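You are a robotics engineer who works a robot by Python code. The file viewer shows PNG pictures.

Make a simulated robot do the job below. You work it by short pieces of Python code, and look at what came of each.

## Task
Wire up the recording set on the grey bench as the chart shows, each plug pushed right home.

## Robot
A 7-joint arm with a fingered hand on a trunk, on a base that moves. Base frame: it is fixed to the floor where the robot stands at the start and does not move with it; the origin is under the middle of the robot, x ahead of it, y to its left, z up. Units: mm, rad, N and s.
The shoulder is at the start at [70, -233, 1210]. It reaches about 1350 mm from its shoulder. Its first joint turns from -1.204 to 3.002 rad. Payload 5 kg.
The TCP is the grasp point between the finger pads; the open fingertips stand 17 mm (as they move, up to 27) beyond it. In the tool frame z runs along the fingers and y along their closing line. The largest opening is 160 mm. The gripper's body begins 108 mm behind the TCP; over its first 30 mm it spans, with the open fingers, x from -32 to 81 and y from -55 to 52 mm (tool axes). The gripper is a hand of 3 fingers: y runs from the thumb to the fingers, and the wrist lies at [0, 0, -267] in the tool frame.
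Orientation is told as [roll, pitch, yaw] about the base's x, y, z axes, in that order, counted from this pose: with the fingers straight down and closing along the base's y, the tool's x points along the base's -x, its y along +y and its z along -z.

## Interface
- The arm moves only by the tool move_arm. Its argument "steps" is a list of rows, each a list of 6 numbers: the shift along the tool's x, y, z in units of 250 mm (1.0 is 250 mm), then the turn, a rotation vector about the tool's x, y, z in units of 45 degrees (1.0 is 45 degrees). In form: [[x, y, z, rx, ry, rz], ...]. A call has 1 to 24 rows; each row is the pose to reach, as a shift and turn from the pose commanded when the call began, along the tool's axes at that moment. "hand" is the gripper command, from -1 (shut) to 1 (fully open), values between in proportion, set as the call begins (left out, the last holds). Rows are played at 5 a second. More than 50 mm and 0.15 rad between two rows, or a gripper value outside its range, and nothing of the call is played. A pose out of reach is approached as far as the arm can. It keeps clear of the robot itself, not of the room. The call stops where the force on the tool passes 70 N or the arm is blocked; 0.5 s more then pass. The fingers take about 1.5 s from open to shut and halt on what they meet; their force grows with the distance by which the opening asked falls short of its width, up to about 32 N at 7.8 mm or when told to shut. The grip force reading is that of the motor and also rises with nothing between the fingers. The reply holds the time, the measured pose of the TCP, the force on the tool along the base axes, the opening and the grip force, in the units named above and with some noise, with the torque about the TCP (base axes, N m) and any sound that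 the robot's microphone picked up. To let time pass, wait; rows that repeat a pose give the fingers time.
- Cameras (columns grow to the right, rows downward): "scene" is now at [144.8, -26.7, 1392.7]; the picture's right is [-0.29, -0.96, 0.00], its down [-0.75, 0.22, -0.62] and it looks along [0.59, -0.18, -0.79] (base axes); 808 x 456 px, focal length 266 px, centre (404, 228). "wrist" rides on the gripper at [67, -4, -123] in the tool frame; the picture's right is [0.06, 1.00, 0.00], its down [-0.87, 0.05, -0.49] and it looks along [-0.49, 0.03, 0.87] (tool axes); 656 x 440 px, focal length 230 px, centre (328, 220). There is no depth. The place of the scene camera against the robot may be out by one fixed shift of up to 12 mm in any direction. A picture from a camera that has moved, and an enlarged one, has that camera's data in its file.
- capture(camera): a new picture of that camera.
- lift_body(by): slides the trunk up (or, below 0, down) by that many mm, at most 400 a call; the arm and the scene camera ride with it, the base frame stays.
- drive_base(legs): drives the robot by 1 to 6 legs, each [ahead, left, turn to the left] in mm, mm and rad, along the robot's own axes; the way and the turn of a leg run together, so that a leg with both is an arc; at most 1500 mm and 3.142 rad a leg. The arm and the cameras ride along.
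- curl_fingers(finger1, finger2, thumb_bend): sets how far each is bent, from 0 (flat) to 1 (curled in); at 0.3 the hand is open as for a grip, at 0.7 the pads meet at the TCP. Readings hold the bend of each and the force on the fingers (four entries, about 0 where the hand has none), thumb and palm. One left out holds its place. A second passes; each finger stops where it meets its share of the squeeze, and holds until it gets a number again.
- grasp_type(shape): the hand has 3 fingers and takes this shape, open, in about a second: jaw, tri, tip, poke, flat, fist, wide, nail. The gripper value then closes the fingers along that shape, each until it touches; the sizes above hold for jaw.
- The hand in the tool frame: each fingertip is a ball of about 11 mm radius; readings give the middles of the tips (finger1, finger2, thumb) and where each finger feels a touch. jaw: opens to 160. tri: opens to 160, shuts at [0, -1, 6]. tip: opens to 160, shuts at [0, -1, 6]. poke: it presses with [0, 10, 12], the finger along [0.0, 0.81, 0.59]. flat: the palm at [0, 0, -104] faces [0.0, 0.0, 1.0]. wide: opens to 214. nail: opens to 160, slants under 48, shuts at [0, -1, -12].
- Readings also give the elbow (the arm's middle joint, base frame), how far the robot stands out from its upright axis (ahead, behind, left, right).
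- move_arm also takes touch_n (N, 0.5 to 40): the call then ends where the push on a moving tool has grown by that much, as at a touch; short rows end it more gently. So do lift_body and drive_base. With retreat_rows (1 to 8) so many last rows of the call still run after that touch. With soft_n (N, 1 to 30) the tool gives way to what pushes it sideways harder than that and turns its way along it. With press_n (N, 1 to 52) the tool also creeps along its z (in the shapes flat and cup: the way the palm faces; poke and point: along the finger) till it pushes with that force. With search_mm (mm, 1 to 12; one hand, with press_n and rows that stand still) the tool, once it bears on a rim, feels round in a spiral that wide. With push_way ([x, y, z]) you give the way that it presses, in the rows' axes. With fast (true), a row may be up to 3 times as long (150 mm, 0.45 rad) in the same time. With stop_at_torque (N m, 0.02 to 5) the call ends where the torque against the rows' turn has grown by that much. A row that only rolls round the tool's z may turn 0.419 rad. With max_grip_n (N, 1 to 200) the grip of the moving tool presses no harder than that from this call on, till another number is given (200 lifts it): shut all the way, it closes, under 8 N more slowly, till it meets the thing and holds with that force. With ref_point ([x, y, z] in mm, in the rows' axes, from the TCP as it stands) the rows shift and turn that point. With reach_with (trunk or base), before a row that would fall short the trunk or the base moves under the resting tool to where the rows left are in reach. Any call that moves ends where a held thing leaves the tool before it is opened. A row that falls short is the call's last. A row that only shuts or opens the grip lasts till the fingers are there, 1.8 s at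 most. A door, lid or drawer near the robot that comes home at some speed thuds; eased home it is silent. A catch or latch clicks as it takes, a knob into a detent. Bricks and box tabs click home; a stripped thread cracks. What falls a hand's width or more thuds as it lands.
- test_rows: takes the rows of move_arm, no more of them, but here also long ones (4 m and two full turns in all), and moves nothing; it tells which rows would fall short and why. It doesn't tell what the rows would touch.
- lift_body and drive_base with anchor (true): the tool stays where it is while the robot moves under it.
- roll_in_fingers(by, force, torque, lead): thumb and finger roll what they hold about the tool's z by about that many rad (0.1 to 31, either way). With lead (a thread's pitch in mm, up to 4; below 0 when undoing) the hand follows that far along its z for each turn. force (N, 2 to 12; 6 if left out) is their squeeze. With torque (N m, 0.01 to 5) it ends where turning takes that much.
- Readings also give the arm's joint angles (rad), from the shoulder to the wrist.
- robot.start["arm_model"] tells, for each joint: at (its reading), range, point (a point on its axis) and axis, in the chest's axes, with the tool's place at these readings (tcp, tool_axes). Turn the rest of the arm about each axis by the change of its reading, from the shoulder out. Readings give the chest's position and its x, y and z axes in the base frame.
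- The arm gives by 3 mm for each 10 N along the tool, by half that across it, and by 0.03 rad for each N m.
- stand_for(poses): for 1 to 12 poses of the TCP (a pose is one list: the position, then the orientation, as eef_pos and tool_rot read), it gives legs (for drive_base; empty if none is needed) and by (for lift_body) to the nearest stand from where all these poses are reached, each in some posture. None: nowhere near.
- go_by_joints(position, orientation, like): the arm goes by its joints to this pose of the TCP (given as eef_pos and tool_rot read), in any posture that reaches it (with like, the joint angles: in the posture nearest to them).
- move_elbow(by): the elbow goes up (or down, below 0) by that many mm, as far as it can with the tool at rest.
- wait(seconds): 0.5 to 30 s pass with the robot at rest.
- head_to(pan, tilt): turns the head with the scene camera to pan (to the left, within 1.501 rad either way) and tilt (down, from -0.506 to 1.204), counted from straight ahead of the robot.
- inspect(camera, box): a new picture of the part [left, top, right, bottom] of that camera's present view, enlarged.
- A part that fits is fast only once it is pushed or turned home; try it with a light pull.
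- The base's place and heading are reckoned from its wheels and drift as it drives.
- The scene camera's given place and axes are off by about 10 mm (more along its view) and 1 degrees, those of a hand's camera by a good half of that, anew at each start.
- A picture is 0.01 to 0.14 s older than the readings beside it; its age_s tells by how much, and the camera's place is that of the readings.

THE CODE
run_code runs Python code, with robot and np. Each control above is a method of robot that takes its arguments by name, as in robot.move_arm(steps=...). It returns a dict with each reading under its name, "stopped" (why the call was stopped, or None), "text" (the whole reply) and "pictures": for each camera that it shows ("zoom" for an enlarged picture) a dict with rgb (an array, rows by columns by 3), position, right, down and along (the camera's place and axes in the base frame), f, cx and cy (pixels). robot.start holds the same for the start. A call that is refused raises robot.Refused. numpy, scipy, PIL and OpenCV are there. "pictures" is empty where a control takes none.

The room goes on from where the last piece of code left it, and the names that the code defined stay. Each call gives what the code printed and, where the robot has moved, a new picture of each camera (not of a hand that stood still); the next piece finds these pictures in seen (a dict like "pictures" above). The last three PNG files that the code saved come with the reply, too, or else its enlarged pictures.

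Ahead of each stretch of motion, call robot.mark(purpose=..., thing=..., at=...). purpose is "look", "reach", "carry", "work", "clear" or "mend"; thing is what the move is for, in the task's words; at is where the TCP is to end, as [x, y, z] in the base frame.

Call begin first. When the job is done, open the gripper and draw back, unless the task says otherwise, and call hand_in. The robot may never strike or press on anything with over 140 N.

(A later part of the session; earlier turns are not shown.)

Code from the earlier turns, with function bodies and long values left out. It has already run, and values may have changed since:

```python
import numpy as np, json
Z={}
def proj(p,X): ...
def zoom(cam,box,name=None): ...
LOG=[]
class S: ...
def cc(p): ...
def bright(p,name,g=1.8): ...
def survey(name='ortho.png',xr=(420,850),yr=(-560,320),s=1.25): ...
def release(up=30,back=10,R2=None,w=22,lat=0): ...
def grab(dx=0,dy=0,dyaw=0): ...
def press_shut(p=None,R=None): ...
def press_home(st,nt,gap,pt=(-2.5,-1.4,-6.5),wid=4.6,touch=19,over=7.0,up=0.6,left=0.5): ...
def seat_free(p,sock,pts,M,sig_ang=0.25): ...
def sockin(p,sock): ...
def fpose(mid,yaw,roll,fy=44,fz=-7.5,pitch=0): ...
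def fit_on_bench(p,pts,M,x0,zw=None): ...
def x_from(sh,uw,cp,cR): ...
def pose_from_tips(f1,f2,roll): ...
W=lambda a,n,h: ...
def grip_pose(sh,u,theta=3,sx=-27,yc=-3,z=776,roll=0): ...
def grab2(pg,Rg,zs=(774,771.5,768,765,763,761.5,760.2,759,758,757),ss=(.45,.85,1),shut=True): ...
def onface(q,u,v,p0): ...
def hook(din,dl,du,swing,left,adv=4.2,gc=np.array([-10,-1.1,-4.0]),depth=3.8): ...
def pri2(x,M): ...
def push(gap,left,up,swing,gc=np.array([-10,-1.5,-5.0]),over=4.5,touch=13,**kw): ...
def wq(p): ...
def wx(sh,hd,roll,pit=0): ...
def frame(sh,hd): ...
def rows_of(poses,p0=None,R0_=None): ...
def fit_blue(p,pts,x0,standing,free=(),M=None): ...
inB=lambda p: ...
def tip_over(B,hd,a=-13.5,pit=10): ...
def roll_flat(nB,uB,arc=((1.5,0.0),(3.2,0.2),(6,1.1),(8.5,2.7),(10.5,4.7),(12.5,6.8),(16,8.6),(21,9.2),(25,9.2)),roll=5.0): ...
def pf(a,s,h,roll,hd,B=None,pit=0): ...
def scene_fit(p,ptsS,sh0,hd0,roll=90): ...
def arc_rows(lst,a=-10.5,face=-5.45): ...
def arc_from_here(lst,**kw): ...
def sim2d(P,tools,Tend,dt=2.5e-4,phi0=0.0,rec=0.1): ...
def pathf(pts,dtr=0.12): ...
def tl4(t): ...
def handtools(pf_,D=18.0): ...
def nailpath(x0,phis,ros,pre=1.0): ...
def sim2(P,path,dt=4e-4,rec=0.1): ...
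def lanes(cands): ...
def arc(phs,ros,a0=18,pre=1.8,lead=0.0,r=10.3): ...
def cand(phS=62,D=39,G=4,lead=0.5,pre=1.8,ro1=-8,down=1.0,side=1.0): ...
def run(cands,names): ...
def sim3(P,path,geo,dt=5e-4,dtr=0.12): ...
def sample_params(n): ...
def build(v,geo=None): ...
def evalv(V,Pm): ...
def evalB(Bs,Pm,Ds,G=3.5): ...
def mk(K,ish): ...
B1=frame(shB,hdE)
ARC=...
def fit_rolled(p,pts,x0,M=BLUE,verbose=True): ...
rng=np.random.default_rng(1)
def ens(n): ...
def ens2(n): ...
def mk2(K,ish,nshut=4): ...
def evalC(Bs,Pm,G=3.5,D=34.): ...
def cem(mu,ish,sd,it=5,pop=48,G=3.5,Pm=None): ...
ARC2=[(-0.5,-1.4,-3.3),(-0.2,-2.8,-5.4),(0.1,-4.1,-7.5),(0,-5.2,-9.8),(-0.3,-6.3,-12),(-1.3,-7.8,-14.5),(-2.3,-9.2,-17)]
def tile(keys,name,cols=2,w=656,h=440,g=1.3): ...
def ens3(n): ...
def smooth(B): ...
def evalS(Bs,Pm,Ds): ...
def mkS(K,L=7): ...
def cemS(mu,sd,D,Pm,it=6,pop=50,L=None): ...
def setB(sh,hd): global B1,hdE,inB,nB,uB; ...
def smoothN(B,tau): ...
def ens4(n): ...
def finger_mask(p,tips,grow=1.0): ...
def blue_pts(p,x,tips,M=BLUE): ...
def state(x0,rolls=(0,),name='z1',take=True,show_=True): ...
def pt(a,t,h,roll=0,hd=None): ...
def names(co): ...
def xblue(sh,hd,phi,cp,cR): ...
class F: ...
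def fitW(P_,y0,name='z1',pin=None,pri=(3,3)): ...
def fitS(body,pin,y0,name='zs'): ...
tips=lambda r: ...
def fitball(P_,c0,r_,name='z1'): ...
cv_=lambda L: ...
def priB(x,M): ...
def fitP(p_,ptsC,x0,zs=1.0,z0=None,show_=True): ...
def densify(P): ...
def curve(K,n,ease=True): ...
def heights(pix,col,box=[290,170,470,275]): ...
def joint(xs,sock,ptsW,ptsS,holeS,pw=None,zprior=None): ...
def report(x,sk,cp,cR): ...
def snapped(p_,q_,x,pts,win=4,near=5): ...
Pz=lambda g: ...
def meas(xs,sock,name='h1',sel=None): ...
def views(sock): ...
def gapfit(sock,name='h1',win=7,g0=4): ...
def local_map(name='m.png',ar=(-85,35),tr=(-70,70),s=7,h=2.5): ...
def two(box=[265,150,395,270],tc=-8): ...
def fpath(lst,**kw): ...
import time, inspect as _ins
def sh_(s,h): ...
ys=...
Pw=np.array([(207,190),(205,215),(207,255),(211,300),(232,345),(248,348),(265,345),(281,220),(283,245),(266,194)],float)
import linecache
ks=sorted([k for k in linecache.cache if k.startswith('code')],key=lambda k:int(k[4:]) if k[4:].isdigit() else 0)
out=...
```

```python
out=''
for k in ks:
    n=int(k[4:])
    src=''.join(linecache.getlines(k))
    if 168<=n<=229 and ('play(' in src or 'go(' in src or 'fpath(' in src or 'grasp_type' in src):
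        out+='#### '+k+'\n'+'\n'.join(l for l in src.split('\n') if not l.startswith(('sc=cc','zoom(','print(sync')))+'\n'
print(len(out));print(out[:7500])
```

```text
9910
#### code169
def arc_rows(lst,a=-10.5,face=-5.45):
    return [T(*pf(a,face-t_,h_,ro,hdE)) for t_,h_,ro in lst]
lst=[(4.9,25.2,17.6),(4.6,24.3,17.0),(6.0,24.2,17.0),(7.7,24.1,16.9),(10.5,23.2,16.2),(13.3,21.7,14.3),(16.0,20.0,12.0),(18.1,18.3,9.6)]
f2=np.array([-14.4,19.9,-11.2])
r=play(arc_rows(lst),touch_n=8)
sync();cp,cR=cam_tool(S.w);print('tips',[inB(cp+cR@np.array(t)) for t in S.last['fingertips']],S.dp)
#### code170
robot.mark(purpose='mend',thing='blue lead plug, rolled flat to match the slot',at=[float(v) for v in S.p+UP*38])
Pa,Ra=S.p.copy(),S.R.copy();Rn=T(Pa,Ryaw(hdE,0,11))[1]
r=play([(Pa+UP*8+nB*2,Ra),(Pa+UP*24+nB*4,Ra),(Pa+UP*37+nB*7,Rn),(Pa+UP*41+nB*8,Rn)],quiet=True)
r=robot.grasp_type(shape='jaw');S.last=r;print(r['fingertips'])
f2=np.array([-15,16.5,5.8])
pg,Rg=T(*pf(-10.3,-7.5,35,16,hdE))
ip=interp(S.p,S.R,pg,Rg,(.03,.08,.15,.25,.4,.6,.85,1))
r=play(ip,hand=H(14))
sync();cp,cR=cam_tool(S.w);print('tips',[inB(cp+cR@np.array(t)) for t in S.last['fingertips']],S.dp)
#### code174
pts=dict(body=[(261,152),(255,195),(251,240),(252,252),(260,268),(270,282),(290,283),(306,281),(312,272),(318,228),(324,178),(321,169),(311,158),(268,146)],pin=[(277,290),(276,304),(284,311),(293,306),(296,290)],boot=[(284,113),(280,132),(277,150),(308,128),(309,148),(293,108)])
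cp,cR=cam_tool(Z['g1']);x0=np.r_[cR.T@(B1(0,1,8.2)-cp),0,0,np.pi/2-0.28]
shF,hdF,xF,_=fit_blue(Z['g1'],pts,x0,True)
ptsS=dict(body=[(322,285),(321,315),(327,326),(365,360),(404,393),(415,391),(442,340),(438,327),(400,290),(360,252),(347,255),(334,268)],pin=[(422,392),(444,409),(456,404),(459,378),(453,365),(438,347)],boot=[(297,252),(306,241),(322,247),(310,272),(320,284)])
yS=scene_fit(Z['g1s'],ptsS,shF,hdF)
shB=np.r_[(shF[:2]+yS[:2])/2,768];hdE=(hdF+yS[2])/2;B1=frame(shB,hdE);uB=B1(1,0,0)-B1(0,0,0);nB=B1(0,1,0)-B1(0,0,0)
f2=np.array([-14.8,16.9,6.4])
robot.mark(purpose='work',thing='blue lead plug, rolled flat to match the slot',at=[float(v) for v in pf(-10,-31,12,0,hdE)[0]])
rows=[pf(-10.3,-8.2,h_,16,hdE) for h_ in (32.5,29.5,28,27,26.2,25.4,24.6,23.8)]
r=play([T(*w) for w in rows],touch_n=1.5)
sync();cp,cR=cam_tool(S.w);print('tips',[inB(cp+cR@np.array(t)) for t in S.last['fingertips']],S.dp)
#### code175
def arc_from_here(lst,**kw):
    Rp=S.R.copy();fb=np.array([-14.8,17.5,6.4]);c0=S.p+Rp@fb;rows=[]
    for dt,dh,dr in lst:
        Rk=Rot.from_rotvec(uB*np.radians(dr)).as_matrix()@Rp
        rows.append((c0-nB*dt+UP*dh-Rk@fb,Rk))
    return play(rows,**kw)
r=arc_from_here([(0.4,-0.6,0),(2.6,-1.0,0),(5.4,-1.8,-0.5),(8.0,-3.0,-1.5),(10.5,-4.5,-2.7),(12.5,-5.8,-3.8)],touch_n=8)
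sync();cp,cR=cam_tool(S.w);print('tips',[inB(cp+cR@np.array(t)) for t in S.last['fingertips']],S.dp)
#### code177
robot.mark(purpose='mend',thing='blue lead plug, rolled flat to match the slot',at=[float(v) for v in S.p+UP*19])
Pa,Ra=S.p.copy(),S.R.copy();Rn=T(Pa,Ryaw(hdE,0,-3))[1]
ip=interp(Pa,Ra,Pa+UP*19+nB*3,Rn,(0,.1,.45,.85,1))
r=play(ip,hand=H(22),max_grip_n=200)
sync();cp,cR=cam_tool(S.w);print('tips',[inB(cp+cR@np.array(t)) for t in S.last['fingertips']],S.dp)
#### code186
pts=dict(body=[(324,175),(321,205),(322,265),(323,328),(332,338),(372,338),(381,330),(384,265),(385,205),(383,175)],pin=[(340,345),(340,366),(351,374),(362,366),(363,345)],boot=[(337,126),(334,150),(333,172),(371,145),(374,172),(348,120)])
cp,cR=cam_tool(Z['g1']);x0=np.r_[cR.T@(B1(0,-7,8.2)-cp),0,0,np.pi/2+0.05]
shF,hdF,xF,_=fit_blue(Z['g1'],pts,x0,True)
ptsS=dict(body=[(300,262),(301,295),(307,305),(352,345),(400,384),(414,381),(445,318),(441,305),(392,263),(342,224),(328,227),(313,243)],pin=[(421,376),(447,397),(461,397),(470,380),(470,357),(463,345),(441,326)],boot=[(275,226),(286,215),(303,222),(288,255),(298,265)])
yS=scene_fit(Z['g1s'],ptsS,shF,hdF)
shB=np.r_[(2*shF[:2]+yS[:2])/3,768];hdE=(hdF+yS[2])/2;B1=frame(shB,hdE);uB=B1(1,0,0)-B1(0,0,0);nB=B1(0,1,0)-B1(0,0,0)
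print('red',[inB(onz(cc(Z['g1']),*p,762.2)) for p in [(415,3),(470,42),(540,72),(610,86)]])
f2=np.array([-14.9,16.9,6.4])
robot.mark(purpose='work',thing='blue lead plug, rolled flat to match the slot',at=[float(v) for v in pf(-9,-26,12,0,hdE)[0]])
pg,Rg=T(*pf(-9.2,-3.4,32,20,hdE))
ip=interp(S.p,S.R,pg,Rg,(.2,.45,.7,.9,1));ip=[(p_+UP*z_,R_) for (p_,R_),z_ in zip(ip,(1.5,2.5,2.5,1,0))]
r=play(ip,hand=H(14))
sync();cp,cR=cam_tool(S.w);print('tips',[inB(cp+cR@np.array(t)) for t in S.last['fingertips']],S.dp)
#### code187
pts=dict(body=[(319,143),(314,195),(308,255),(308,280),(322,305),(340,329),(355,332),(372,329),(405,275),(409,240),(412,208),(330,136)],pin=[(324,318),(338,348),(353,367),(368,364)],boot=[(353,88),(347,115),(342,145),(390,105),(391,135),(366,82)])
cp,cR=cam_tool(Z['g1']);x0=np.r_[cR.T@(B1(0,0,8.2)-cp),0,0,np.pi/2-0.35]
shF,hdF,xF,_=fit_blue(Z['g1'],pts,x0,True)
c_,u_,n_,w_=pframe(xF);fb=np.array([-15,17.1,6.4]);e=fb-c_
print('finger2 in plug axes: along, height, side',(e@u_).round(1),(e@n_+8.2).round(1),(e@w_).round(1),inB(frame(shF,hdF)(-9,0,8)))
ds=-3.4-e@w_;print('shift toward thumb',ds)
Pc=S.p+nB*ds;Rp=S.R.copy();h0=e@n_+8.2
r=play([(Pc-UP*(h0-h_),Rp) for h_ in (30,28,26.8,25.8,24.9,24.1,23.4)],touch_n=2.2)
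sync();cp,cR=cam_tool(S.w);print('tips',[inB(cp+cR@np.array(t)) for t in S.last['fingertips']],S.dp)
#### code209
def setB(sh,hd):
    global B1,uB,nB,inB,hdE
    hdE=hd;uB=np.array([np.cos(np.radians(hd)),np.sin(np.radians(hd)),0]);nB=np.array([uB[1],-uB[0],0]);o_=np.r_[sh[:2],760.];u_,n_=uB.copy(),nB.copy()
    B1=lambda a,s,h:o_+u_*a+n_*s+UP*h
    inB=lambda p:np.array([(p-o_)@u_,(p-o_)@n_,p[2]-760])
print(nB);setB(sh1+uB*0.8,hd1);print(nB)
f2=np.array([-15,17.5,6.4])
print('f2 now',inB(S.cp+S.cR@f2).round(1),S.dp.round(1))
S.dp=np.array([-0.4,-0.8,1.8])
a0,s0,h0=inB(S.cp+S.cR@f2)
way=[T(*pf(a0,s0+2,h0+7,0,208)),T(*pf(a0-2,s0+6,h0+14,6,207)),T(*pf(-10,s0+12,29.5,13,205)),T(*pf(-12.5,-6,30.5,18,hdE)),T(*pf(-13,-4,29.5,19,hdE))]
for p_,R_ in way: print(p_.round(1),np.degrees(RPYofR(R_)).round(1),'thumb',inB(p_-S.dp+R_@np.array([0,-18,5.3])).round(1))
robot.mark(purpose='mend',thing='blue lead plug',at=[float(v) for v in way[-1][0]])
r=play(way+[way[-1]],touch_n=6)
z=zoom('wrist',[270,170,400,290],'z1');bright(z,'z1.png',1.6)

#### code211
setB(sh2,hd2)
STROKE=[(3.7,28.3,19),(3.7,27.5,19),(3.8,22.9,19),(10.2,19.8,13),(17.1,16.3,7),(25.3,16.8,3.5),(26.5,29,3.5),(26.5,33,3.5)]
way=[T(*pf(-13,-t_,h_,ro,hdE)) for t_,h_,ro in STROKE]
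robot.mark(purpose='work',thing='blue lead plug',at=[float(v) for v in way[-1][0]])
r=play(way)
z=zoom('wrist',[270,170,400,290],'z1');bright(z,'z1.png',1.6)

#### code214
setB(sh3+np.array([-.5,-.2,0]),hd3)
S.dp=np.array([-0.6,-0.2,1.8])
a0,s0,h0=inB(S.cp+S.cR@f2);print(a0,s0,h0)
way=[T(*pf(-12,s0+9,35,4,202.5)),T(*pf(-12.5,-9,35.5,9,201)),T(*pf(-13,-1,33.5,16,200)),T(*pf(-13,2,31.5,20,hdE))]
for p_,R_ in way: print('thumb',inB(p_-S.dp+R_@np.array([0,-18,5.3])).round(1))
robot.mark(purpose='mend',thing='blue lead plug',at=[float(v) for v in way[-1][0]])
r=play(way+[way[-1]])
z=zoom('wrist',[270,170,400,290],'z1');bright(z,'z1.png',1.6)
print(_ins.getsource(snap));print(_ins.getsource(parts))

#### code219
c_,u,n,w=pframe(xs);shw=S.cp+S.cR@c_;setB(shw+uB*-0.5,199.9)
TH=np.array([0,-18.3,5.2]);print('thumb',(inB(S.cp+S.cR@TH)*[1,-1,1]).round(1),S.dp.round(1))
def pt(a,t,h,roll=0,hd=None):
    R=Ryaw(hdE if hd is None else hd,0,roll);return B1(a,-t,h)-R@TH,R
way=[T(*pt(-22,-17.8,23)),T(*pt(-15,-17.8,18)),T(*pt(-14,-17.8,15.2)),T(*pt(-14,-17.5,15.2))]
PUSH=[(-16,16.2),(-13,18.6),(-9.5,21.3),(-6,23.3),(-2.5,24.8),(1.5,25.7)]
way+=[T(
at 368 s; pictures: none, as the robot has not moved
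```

```python
import os
print(os.cpu_count())
try:
    import numba;print('numba',numba.__version__)
except Exception as e: print(e)
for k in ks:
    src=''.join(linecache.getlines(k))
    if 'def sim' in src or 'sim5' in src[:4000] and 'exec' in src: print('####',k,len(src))
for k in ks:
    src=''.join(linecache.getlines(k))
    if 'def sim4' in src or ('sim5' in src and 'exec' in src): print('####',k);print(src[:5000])
print(S.last['text'])
```

```text
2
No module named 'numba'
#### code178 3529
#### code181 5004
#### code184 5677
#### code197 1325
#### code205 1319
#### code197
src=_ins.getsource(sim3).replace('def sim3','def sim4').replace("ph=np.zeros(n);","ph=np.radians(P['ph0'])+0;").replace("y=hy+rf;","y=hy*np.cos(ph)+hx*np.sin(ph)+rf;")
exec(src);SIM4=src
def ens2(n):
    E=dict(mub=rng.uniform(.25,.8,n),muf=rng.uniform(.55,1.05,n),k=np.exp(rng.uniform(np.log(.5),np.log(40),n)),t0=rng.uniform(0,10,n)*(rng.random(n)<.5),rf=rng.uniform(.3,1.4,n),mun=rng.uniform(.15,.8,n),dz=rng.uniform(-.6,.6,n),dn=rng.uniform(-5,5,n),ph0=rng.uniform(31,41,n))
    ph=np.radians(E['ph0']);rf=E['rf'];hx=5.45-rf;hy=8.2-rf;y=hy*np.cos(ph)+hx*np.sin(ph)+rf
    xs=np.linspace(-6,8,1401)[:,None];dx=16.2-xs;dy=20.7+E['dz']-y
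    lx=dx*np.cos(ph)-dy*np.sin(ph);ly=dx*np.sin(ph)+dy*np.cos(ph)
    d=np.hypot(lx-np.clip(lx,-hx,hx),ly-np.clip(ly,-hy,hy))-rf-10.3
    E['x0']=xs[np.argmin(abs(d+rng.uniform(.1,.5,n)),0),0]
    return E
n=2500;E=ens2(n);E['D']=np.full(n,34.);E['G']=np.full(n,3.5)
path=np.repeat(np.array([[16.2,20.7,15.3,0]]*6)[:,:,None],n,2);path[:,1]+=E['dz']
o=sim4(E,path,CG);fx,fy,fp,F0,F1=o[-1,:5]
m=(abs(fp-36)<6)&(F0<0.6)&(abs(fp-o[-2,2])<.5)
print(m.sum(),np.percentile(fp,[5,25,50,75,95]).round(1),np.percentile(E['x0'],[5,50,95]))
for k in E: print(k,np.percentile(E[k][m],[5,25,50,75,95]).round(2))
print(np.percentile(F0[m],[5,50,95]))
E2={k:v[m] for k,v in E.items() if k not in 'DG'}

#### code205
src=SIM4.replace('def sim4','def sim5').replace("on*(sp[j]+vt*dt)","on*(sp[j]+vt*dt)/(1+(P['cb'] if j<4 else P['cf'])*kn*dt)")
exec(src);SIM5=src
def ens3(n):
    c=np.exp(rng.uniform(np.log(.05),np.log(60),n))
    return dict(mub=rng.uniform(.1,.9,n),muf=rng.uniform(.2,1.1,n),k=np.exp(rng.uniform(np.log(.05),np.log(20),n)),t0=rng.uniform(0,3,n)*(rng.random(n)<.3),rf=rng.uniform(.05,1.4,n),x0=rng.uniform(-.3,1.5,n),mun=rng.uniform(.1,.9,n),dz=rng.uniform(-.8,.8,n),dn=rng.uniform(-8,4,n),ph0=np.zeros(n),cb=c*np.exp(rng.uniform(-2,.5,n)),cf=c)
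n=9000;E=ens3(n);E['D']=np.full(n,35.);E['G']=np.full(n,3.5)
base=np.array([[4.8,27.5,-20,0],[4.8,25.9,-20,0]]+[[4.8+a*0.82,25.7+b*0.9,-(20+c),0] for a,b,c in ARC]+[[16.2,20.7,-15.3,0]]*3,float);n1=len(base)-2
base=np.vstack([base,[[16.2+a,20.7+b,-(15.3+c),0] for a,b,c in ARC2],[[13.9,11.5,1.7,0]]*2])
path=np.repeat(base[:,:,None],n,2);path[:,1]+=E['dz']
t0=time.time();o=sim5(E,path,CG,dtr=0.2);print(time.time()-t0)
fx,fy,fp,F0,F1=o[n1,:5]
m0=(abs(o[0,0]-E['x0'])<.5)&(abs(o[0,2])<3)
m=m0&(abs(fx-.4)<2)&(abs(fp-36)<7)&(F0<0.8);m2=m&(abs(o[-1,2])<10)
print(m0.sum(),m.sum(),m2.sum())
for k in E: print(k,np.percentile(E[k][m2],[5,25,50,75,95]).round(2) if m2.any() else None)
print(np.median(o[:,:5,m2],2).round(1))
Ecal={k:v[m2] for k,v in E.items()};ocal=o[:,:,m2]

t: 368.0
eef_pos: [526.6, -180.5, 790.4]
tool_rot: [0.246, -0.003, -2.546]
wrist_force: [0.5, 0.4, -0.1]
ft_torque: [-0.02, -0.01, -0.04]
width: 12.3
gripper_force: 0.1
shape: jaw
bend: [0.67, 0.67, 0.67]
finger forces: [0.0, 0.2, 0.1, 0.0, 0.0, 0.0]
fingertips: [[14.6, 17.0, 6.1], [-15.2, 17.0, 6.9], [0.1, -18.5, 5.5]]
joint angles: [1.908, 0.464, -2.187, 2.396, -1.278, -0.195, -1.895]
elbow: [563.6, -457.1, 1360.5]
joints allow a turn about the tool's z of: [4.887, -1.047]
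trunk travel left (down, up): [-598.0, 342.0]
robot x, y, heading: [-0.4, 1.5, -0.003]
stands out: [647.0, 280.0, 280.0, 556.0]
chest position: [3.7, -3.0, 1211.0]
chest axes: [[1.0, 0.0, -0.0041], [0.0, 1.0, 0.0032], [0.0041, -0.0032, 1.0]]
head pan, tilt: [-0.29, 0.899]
at 368 s; pictures: none, as the robot has not moved
```

```python
f4=np.float32
def simP(E,path,dtr=0.2,dt=5e-4,rec=1):
    """path: rows x (t,h,roll deg,opening) x n ; finger2 centre; the thumb lies opening+21.55 away on the -t side"""
    n=path.shape[2];g=lambda k:np.broadcast_to(np.asarray(E[k],f4),(n,))
    W,mub,muf,kt,t0,rf,R,Fc,tf,kf=[g(k) for k in ('W','mub','muf','k','t0','rf','R','Fc','tf','kf')]
    m=np.maximum(W,.1)/f4(9810);I=m*f4(33);hx=f4(5.5)-rf;hy=f4(8.35)-rf;kb=f4(4.);cb=f4(.006)
    ph=np.radians(g('ph0')).astype(f4);x=g('x0').copy();y=hy*abs(np.cos(ph))+hx*abs(np.sin(ph))+rf-W/8
    vx=np.zeros(n,f4);vy=vx.copy();w=vx.copy();SX=np.array([1,1,-1,-1],f4)[:,None]*hx;SY=np.array([-1,1,1,-1],f4)[:,None]*hy
    sb=np.zeros((4,n),f4);sf=np.zeros((2,n),f4);sc_=vx.copy();st_=vx.copy();P=path[0].astype(f4).copy();ns=int(round(dtr/dt));out=[];al=f4(dt*10)/(g('tau')+f4(dt*10));ar=np.arange(n);dt=f4(dt)
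    def geo(P):
        ro=np.radians(P[2]);D=P[3]+f4(21.55);c,s=np.cos(ro),np.sin(ro);li=f4(.61)-(P[3]-f4(12.7))*f4(.004)
        C=np.array([[P[0],P[0]-D*c+f4(1.2)*s],[P[1],P[1]+D*s+f4(1.2)*c]]);A=np.array([li+ro,-li+ro]);return C,np.sin(A),np.cos(A)
    C,ax,ay=geo(P);RR_=np.array([R,R+f4(.6)]);Fm=np.zeros((2,n),f4)
    for i in range(1,len(path)):
        for j in range(ns):
            if j%10==0:
                P+=(path[i-1]+(path[i]-path[i-1])*((j+10)/ns)-P).astype(f4)*al;C2,ax,ay=geo(P);V=(C2-C)/(10*dt)
            C=C+V*dt
            c,s=np.cos(ph),np.sin(ph);rx=SX*c+SY*s;ry=SY*c-SX*s     # clockwise turn: top goes to +t
            pen=rf-y-ry;on=pen>0;N=np.maximum(kb*pen-cb*(vy-w*rx),0)*on;ly=ry-rf;vt=vx+w*ly
            lim=mub*N;sb=np.clip(sb-kb*vt*dt,-lim,lim);Ft=np.clip(sb-cb*f4(.3)*vt,-lim,lim)
            FX=Ft.sum(0);FY=N.sum(0)-W;M=(Ft*ly-N*rx).sum(0)
            dx=C[0]-x;dy=C[1]-y;lx=np.clip(dx*c-dy*s,-hx,hx);lyy=np.clip(dx*s+dy*c,-hy,hy);qx=lx*c+lyy*s;qy=lyy*c-lx*s;ex=dx-qx;ey=dy-qy
            # the link's underside: the corner lying farthest toward it
            sg=np.array([1,-1],f4)[:,None];ux=-ay*sg;uy=ax*sg;kx_=np.sign(ux*c-uy*s)*hx;ky_=np.sign(ux*s+uy*c)*hy;kx2=kx_*c+ky_*s;ky2=ky_*c-kx_*s
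            al_=(kx2-dx)*ax+(ky2-dy)*ay;use=(al_>0)&(ex*ax+ey*ay<0);al_=np.minimum(al_,f4(25))
            qx=np.where(use,kx2,qx);qy=np.where(use,ky2,qy);ex=np.where(use,dx+ax*al_-kx2,ex);ey=np.where(use,dy+ay*al_-ky2,ey)
            d=np.sqrt(ex*ex+ey*ey)+f4(1e-6);nx=ex/d;ny=ey/d;pen=RR_+rf-d;px=qx+nx*rf;py=qy+ny*rf
            ux=vx+w*py-V[0];uy=vy-w*px-V[1];vn=ux*nx+uy*ny;vt=uy*nx-ux*ny
            N=np.maximum(kf*pen+f4(.003)*vn,0)*(pen>0);lim=muf*N;sf=np.clip(sf-kf*vt*dt,-lim,lim);Ft=np.clip(sf-f4(.001)*vt,-lim,lim)
            gx=-N*nx-Ft*ny;gy=-N*ny+Ft*nx;FX+=gx.sum(0);FY+=gy.sum(0);M+=(gx*py-gy*px).sum(0)
            sc_=np.clip(sc_-f4(.05)*vx*dt,-Fc,Fc);st_=np.clip(st_-f4(8)*w*dt,-tf,tf)
            vx=vx+(FX+sc_-f4(4e-4)*vx)/m*dt;vy=vy+FY/m*dt;w=w+(M-kt*ph+t0+st_-f4(.012)*w)/I*dt
            x=x+vx*dt;y=y+vy*dt;ph=ph+w*dt
        out.append(np.array([x,y,np.degrees(ph),N[0],N[1]]))
    return np.array(out)
def ensA(n):
    W=rng.uniform(.05,.2,n)
    return dict(W=W,mub=rng.uniform(.15,.8,n),muf=rng.uniform(.25,1.0,n),k=W*np.exp(rng.uniform(np.log(4),np.log(80),n)),t0=W*rng.uniform(-3.5,3.5,n),rf=rng.uniform(.1,1.4,n),R=rng.uniform(10.,11.3,n),Fc=W*rng.uniform(0,.5,n)**2*2,tf=W*rng.uniform(0,1.5,n),kf=rng.uniform(.8,2,n),ph0=np.zeros(n),x0=rng.uniform(-.7,.7,n),dz=rng.uniform(-.8,.8,n),tau=rng.uniform(.04,.15,n))
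def mk(B,E):
    p=np.repeat(np.array(B,float)[:,:,None],len(E['W']),2);p[:,1]+=E['dz'];return p
O_rec=[(-18,23,14,12.7)]+[(tp+5.5,h,14,12.7) for tp,h in [(-21,22),(-18.5,22.6),(-15.8,24.1),(-13,25.5),(-10,26.5),(-7,27.1),(-3.3,27.5),(0.5,27.3),(4,27)]]+[(9.6,26.9,14,12.7)]*3
E=ensA(3000);t0_=time.time();o=simP(E,mk(O_rec,E));print(time.time()-t0_)
x_,ph_=o[-1,0],o[-1,2]
print('upright',(abs(ph_)<8).mean(),'x of upright',np.percentile(x_[abs(ph_)<8],[5,25,50,75,95,99]).round(1),'phi of tilted',np.percentile(ph_[abs(ph_)>8],[5,25,50,75,95]).round(0))
for nm,m in (('b2 try1',(abs(ph_)<8)&(abs(x_-19.5)<3)),('b1',(abs(ph_-48)<12)&(abs(x_-8.2*np.sin(np.radians(ph_))+5.45*np.cos(np.radians(ph_))-11.9)<2))):
    print(nm,m.sum())
    if m.any():
        for k in ('mub','muf','R','dz','rf'): print('  ',k,np.percentile(E[k][m],[5,25,50,75,95]).round(2))
        for k in ('k','t0','Fc'): print('  ',k,np.percentile((E[k]/E['W'])[m],[5,25,50,75,95]).round(2))
        print(np.median(o[:,:,m],2).round(1).T)
```

```text
6.189091444015503
upright 0.329 x of upright [ 1.2  3.   6.1 17.1 19.1 19.9] phi of tilted [39. 50. 59. 61. 64.]
b2 try1 298
   mub [0.16 0.2  0.27 0.35 0.44]
   muf [0.3  0.45 0.64 0.81 0.96]
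   R [10.42 10.73 10.98 11.18 11.28]
   dz [-0.77 -0.66 -0.48 -0.26  0.04]
   rf [0.14 0.4  0.71 1.02 1.31]
   k [ 4.92 13.05 28.27 47.25 71.62]
   t0 [-3.25 -2.12 -0.61  0.89  2.83]
   Fc [0.   0.02 0.09 0.23 0.42]
[[ 0.   1.4  2.8  4.   5.5  7.1  9.3 12.8 16.4 17.8 18.  18.1]
 [ 8.3  8.3  8.3  8.3  8.3  8.3  8.3  8.3  8.3  8.3  8.3  8.3]
 [-0.   0.2  0.2  0.2  0.2  0.2  0.2  0.2  0.2  0.1  0.1  0.1]
 [ 0.   0.1  0.1  0.   0.1  0.1  0.1  0.1  0.4  0.5  0.6  0.6]
 [ 0.   0.   0.   0.   0.   0.   0.   0.   0.   0.   0.   0. ]]
b1 386
   mub [0.36 0.49 0.58 0.68 0.78]
   muf [0.32 0.49 0.67 0.84 0.96]
   R [10.11 10.47 10.76 11.02 11.26]
   dz [-0.72 -0.48 -0.09  0.31  0.7 ]
   rf [0.18 0.49 0.78 1.1  1.34]
   k [18.27 27.79 40.03 53.59 74.03]
   t0 [-2.97 -1.19  0.48  2.06  3.11]
   Fc [0.   0.02 0.11 0.27 0.45]
[[ 0.   0.5  1.7  3.1  4.4  6.   8.3 10.7 12.9 13.9 14.  14. ]
 [ 8.3  8.4  8.9  9.3  9.3  9.5  9.5  9.5  9.4  9.3  9.3  9.3]
 [ 0.   1.6  9.2 15.  17.8 20.4 26.2 34.  42.9 45.9 46.6 46.6]
 [ 0.   0.2  0.3  0.1  0.1  0.1  0.2  0.3  0.3  0.3  0.3  0.3]
 [ 0.   0.   0.   0.   0.   0.   0.   0.   0.   0.   0.   0. ]]
at 368 s; pictures: none, as the robot has not moved
```

```python
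r=robot.wait(seconds=1.0);print(r['wrist_force'],r['finger forces'],r.get('touch'),r['fingertips'])
for i in range(108,163):
    r_=LOG[i];print(i,r_['wrist_force'],r_['finger forces'],r_.get('touch'),np.round(r_['fingertips'],1).tolist() if r_.get('touch') else '')
sc=cc(robot.capture(camera='scene')['pictures']['scene']);c=proj(sc,B1(-12,-16,10));zoom('scene',[c[0]-11,c[1]-8,c[0]+11,c[1]+5],'zs');bright(Z['zs'],'zs.png',1.5)
zoom('wrist',[326,180,380,256],'z2');bright(Z['z2'],'z2.png',1.8)
```

```text
[0.0, 0.4, 0.3] [0.1, 0.3, 0.0, 0.0, 0.0, 0.1] None [[14.6, 17.0, 6.1], [-15.2, 17.0, 6.9], [0.1, -18.5, 5.5]]
108 [0.8, 0.1, 0.6] [0.0, 0.0, 0.0, 0.0, 0.0, 0.1] None 
109 [0.1, 0.4, 0.1] [0.0, 0.0, 0.1, 0.0, 0.0, 0.0] None 
110 [0.4, 0.0, 2.5] [0.0, 0.0, 0.0, 0.0, 1.9, 0.1] [None, None, [0.8, -42.2, 11.4]] [[15.0, 43.5, 0.2], [-14.6, 43.4, 1.0], [-0.2, -44.8, 0.9]]
111 [-1.0, -0.2, -0.4] [0.0, 0.0, 0.1, 0.1, 0.0, 0.0] None 
112 [0.4, -1.1, 0.4] [0.0, 0.0, 0.0, 0.0, 0.0, 0.0] None 
113 [-0.3, -0.5, 0.7] [0.0, 0.0, 0.1, 0.0, 0.1, 0.0] None 
114 [0.1, 0.7, 0.3] [0.1, 0.2, 0.1, 0.0, 0.7, 0.0] [None, None, [0.4, -48.4, -6.9]] [[14.6, 19.9, -10.8], [-14.0, 19.9, -11.1], [0.1, -21.2, -13.0]]
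115 [0.1, -0.2, -0.3] [0.0, 0.0, 0.0, 0.0, 0.0, 0.0] None 
116 [0.5, 0.2, 0.3] [0.0, 0.0, 0.0, 0.0, 0.0, 0.0] None 
117 [-0.4, 0.1, 0.4] [0.0, 0.0, 0.0, 0.1, 0.1, 0.0] None 
118 [-0.5, -0.8, 1.3] [0.1, 1.1, 0.0, 0.0, 0.1, 0.0] [None, [-15.1, 11.8, 14.1], None] [[15.5, 16.9, 7.5], [-14.9, 18.5, 6.3], [-0.5, -18.0, 5.3]]
119 [0.2, 0.2, 1.0] [0.0, 0.7, 0.1, 0.1, 0.3, 0.1] [None, [-15.0, 9.0, 12.6], [0.1, -11.1, 13.2]] [[15.5, 16.9, 7.5], [-15.8, 17.2, 6.3], [-0.1, -19.0, 4.9]]
120 [-0.4, -1.0, 0.4] [0.8, 1.2, 0.0, 0.0, 3.2, 0.1] [[8.1, 4.6, 7.7], [-16.2, 8.8, 3.3], [-0.2, -6.3, 8.0]] [[14.6, 7.9, 5.9], [-15.8, 17.2, 6.3], [-0.2, -16.5, 3.9]]
121 [0.3, 0.2, 0.3] [0.1, 0.0, 0.0, 0.0, 0.0, 0.0] None 
122 [-1.1, 0.3, 0.3] [0.0, 0.0, 0.1, 0.0, 0.0, 0.0] None 
123 [-0.1, -0.1, 0.7] [0.0, 0.8, 0.0, 0.0, 0.0, 0.0] [None, [-15.6, 14.6, 16.8], None] [[14.6, 17.6, 5.3], [-15.1, 18.7, 6.5], [-0.6, -19.4, 5.0]]
124 [0.2, 0.2, 1.2] [0.0, 0.2, 0.0, 0.0, 0.8, 0.0] [None, [-13.8, 8.7, 11.8], [-1.4, -21.1, 18.9]] [[14.6, 17.6, 5.3], [-15.3, 16.8, 6.6], [-0.4, -17.1, 5.9]]
125 [0.7, -0.5, 0.6] [0.5, 0.0, 0.0, 0.1, 0.0, 0.0] [[15.9, 15.3, 18.8], None, None] [[14.6, 18.4, 5.9], [-14.7, 17.4, 6.2], [0.3, -18.6, 5.1]]
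126 [0.4, -0.6, 0.3] [0.0, 0.0, 0.0, 0.1, 0.0, 0.1] None 
127 [0.3, 0.4, 0.2] [0.0, 0.0, 0.0, 0.0, 0.1, 0.0] None 
128 [-0.5, -0.1, -0.4] [0.0, 0.0, 0.1, 0.0, 0.1, 0.1] None 
129 [0.1, -0.5, 4.1] [0.0, 4.0, 0.0, 0.0, 0.1, 0.0] [None, [-13.0, 16.3, 17.8], None] [[14.6, 18.4, 5.9], [-14.8, 18.3, 6.4], [0.3, -18.6, 5.1]]
130 [0.2, -0.9, 2.3] [0.0, 1.7, 0.1, 0.1, 0.0, 0.0] [None, [-14.0, 13.8, 16.5], None] [[14.6, 18.4, 5.9], [-15.0, 16.7, 5.8], [0.3, -18.6, 5.1]]
131 [1.1, -1.4, 0.0] [0.1, 0.1, 0.0, 0.0, 0.0, 0.1] None 
132 [0.3, 0.1, 0.2] [0.1, 0.1, 0.0, 0.0, 0.1, 0.0] None 
133 [-0.7, -0.1, 0.6] [0.1, 0.1, 0.0, 0.0, 0.0, 0.1] None 
134 [0.6, -0.8, -0.1] [0.1, 0.0, 0.0, 0.0, 0.0, 0.0] None 
135 [-0.1, -0.1, 1.0] [0.0, 0.0, 0.2, 0.0, 0.0, 0.0] None 
136 [-0.2, 0.8, 2.1] [0.0, 2.4, 0.0, 0.0, 0.1, 0.1] [None, [-8.4, 14.9, 17.6], None] [[14.6, 18.4, 5.9], [-15.0, 16.7, 5.8], [0.3, -18.6, 5.1]]
137 [0.7, 0.3, -0.1] [0.1, 0.1, 0.1, 0.0, 0.0, 0.0] None 
138 [0.0, -0.2, -0.4] [0.0, 0.1, 0.0, 0.0, 0.0, 0.0] None 
139 [0.9, 0.4, 0.0] [0.1, 0.1, 0.0, 0.0, 0.0, 0.0] None 
140 [0.3, -1.3, 1.7] [0.0, 0.5, 0.0, 0.0, 0.5, 0.1] [None, [-12.9, 7.5, 8.8], [-1.1, -8.3, 6.6]] [[15.4, 17.1, 6.2], [-14.6, 16.8, 7.1], [-0.2, -19.1, 5.1]]
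141 [0.4, -0.3, -0.8] [1.8, 1.8, 0.0, 0.1, 3.5, 0.0] [[12.0, 6.6, 8.0], [-14.1, 7.2, 9.9], [-1.0, -7.8, 7.0]] [[14.7, 14.3, 6.5], [-15.0, 15.7, 6.0], [-0.4, -18.0, 5.6]]
142 [-0.3, 1.0, -0.1] [1.8, 1.7, 0.0, 0.1, 3.4, 0.1] [[12.8, 6.7, 8.3], [-13.3, 7.1, 9.0], [-1.6, -8.0, 7.0]] [[14.7, 14.3, 6.5], [-15.0, 15.7, 6.0], [-0.4, -18.0, 5.6]]
143 [1.0, -0.6, 1.5] [0.7, 1.4, 0.0, 0.0, 2.8, 0.1] [[15.4, 3.9, 5.4], [-13.5, 7.4, 6.2], [-1.8, -9.2, 4.0]] [[15.7, 13.2, 5.7], [-14.6, 14.4, 6.4], [0.5, -16.4, 4.1]]
144 [0.4, 1.0, -0.5] [1.0, 2.3, 0.0, 0.0, 4.1, 0.0] [[14.9, 3.4, 7.5], [-14.8, 7.3, 6.7], [-1.1, -7.5, 3.9]] [[14.8, 13.5, 5.7], [-14.6, 14.4, 6.4], [0.1, -15.6, 4.1]]
145 [0.1, -0.8, 0.1] [1.6, 2.5, 0.0, 0.0, 4.6, 0.0] [[15.6, 4.5, 6.8], [-15.0, 7.4, 6.5], [-1.1, -8.1, 4.8]] [[14.1, 11.7, 6.5], [-15.7, 15.7, 6.1], [0.1, -15.6, 4.1]]
146 [-1.6, -0.4, 0.7] [1.9, 3.4, 0.1, 0.1, 5.9, 0.0] [[12.2, 4.6, 8.4], [-15.1, 7.5, 6.2], [-1.5, -7.5, 4.9]] [[14.1, 11.7, 6.5], [-15.7, 15.7, 6.1], [0.1, -15.6, 4.1]]
147 [-2.0, -1.4, 0.8] [4.6, 7.4, 0.0, 0.0, 13.7, 0.0] [[13.8, 5.3, 8.4], [-14.6, 8.8, 5.7], [-1.4, -8.5, 4.8]] [[14.1, 11.7, 6.5], [-15.7, 15.7, 6.1], [0.0, -15.1, 4.0]]
148 [-12.1, -1.9, 1.7] [5.9, 7.7, 0.0, 0.0, 13.9, 0.0] [[12.8, 6.5, 7.2], [-15.2, 8.7, 6.2], [-0.9, -7.7, 5.2]] [[14.1, 11.7, 6.5], [-15.7, 15.7, 6.1], [0.0, -15.1, 4.0]]
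149 [-4.3, -2.3, 0.4] [4.9, 6.6, 0.0, 0.0, 14.5, 0.0] [[13.8, 5.3, 7.4], [-13.8, 7.6, 5.5], [-1.2, -7.5, 5.1]] [[14.1, 11.7, 6.5], [-15.2, 14.4, 7.6], [0.0, -15.1, 4.0]]
150 [0.5, -1.1, 0.0] [0.1, 0.0, 0.0, 0.1, 1.0, 0.0] [None, None, [-1.7, -9.3, 5.4]] [[14.9, 18.0, 5.7], [-15.5, 17.7, 6.8], [0.5, -20.3, 4.8]]
151 [-0.1, -0.2, -0.3] [0.0, 0.0, 0.0, 0.0, 0.2, 0.0] [None, None, [-2.2, -8.4, 5.1]] [[14.9, 18.0, 5.7], [-15.5, 17.7, 6.8], [-0.7, -18.7, 3.6]]
152 [-4.3, -0.2, 0.8] [9.4, 11.2, 0.0, 0.0, 21.6, 0.1] [[11.6, 4.2, 6.8], [-14.1, 6.8, 4.6], [-0.4, -9.0, 4.8]] [[15.3, 11.1, 5.7], [-15.1, 14.4, 6.4], [0.5, -17.0, 3.4]]
153 [0.8, 0.1, 0.4] [0.0, 0.0, 0.1, 0.0, 0.0, 0.0] None 
154 [-1.1, -0.3, 0.4] [0.1, 0.1, 0.0, 0.0, 0.1, 0.0] None 
155 [-0.6, -0.4, 0.3] [0.0, 0.1, 0.0, 0.0, 0.0, 0.0] None 
156 [0.1, -1.0, 0.9] [0.1, 0.0, 0.0, 0.0, 0.0, 0.1] None 
157 [0.5, -0.4, -0.3] [0.0, 0.1, 0.0, 0.0, 0.1, 0.1] None 
158 [1.3, -0.3, 3.6] [0.0, 0.0, 0.1, 0.0, 3.8, 0.1] [None, None, [-1.0, -18.3, 18.1]] [[14.6, 17.0, 6.1], [-14.7, 17.3, 5.7], [0.5, -16.8, 4.6]]
159 [0.6, -1.0, 0.2] [0.1, 0.0, 0.0, 0.0, 0.3, 0.0] [None, None, [1.4, -23.8, 14.4]] [[14.6, 17.0, 6.1], [-14.7, 17.3, 5.7], [0.1, -18.5, 5.5]]
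160 [-0.6, 0.0, -0.3] [0.0, 0.0, 0.0, 0.0, 0.1, 0.0] None 
161 [0.6, 0.4, -0.4] [0.1, 0.2, 0.0, 0.0, 0.1, 0.0] None 
162 [0.5, 0.4, -0.1] [0.0, 0.2, 0.1, 0.0, 0.0, 0.0] None
at 369 s; pictures: scene, wrist, zs.png, z2.png
```

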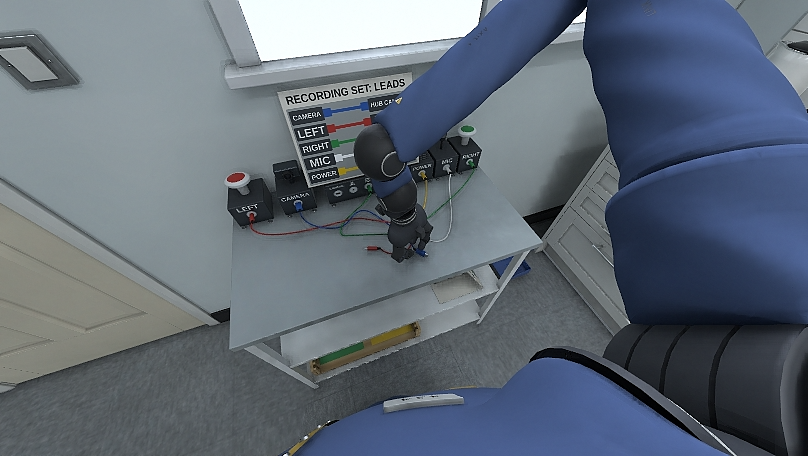

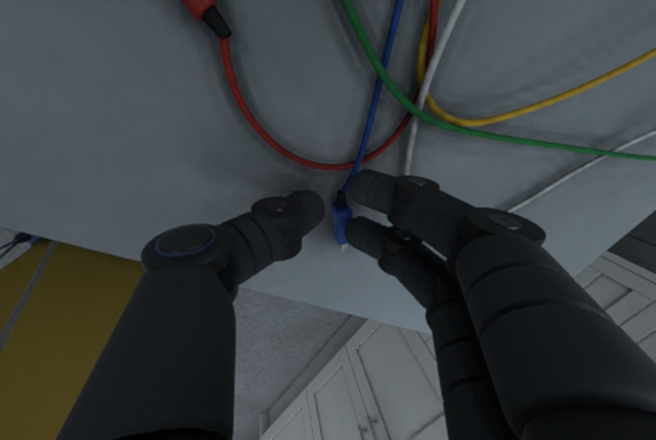

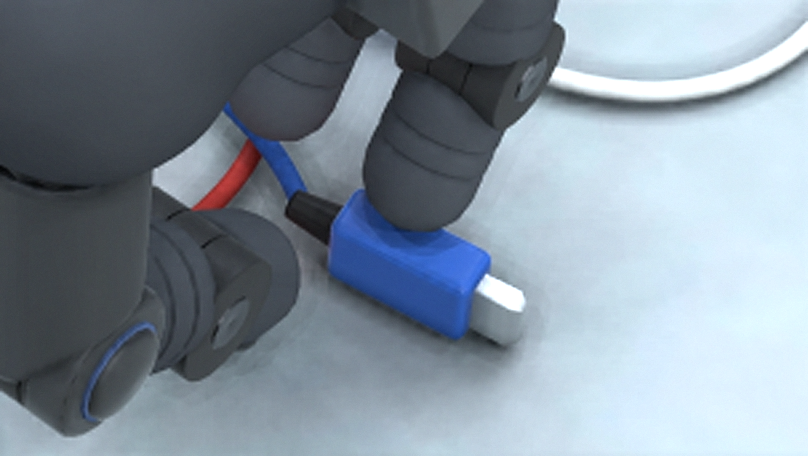

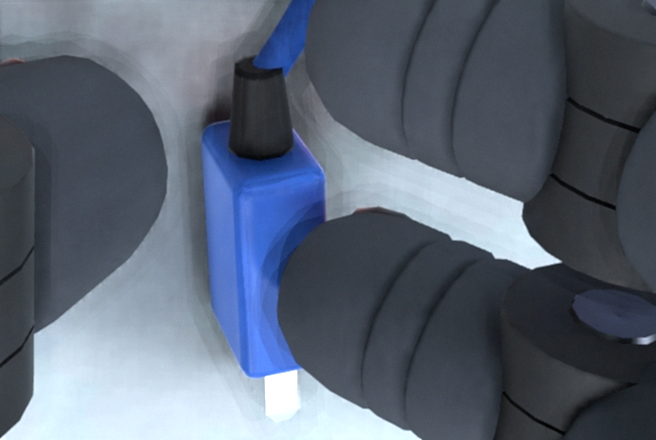

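```python
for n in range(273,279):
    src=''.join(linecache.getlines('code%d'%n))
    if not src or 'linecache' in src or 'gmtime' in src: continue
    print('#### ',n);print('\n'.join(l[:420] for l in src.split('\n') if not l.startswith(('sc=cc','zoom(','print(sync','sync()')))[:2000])
print(ARC,ARC2)
survey(xr=(440,820),yr=(-330,160),s=2.2)
```

```text
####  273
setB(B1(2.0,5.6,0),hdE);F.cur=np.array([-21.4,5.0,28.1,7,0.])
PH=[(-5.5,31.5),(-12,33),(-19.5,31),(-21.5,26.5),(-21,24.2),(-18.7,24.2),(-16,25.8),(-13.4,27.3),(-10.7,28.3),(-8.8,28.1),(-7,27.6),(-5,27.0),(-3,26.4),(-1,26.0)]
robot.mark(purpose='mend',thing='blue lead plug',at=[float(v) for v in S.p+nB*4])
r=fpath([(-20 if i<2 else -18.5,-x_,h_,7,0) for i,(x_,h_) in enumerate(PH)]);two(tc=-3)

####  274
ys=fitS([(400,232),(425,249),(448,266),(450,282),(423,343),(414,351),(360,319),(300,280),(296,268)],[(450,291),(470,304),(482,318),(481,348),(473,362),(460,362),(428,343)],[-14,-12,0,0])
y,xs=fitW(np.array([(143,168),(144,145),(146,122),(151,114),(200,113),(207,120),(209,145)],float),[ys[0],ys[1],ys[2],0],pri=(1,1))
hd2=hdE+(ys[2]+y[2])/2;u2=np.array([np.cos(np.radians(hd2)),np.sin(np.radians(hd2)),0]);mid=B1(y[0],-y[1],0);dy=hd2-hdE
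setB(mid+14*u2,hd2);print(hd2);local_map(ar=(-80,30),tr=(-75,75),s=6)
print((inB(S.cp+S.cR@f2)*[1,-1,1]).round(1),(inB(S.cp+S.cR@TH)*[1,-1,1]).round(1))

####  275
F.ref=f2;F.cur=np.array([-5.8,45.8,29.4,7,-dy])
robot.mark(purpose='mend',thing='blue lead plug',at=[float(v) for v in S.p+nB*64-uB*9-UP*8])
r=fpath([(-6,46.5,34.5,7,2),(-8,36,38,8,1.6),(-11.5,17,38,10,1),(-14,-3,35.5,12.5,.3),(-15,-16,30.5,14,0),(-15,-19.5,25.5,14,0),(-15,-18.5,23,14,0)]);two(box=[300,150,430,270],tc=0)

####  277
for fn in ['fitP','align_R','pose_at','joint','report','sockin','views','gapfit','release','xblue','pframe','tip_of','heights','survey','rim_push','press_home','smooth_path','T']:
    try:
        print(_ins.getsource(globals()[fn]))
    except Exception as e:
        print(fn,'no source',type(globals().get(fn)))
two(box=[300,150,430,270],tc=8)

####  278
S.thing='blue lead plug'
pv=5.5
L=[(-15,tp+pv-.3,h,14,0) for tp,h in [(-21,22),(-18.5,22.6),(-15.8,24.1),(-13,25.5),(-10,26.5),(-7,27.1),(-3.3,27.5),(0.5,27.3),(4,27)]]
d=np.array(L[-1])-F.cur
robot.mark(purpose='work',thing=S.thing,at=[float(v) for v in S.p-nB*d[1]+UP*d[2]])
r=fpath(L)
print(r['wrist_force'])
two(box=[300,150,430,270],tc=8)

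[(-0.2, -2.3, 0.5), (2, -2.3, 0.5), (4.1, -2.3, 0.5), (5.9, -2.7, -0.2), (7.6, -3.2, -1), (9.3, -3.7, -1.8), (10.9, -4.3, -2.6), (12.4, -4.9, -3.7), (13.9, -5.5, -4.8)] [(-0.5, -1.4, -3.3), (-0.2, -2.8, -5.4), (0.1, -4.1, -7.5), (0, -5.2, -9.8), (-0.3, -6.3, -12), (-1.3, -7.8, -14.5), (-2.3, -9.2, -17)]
at 369 s; pictures: ortho.png
```

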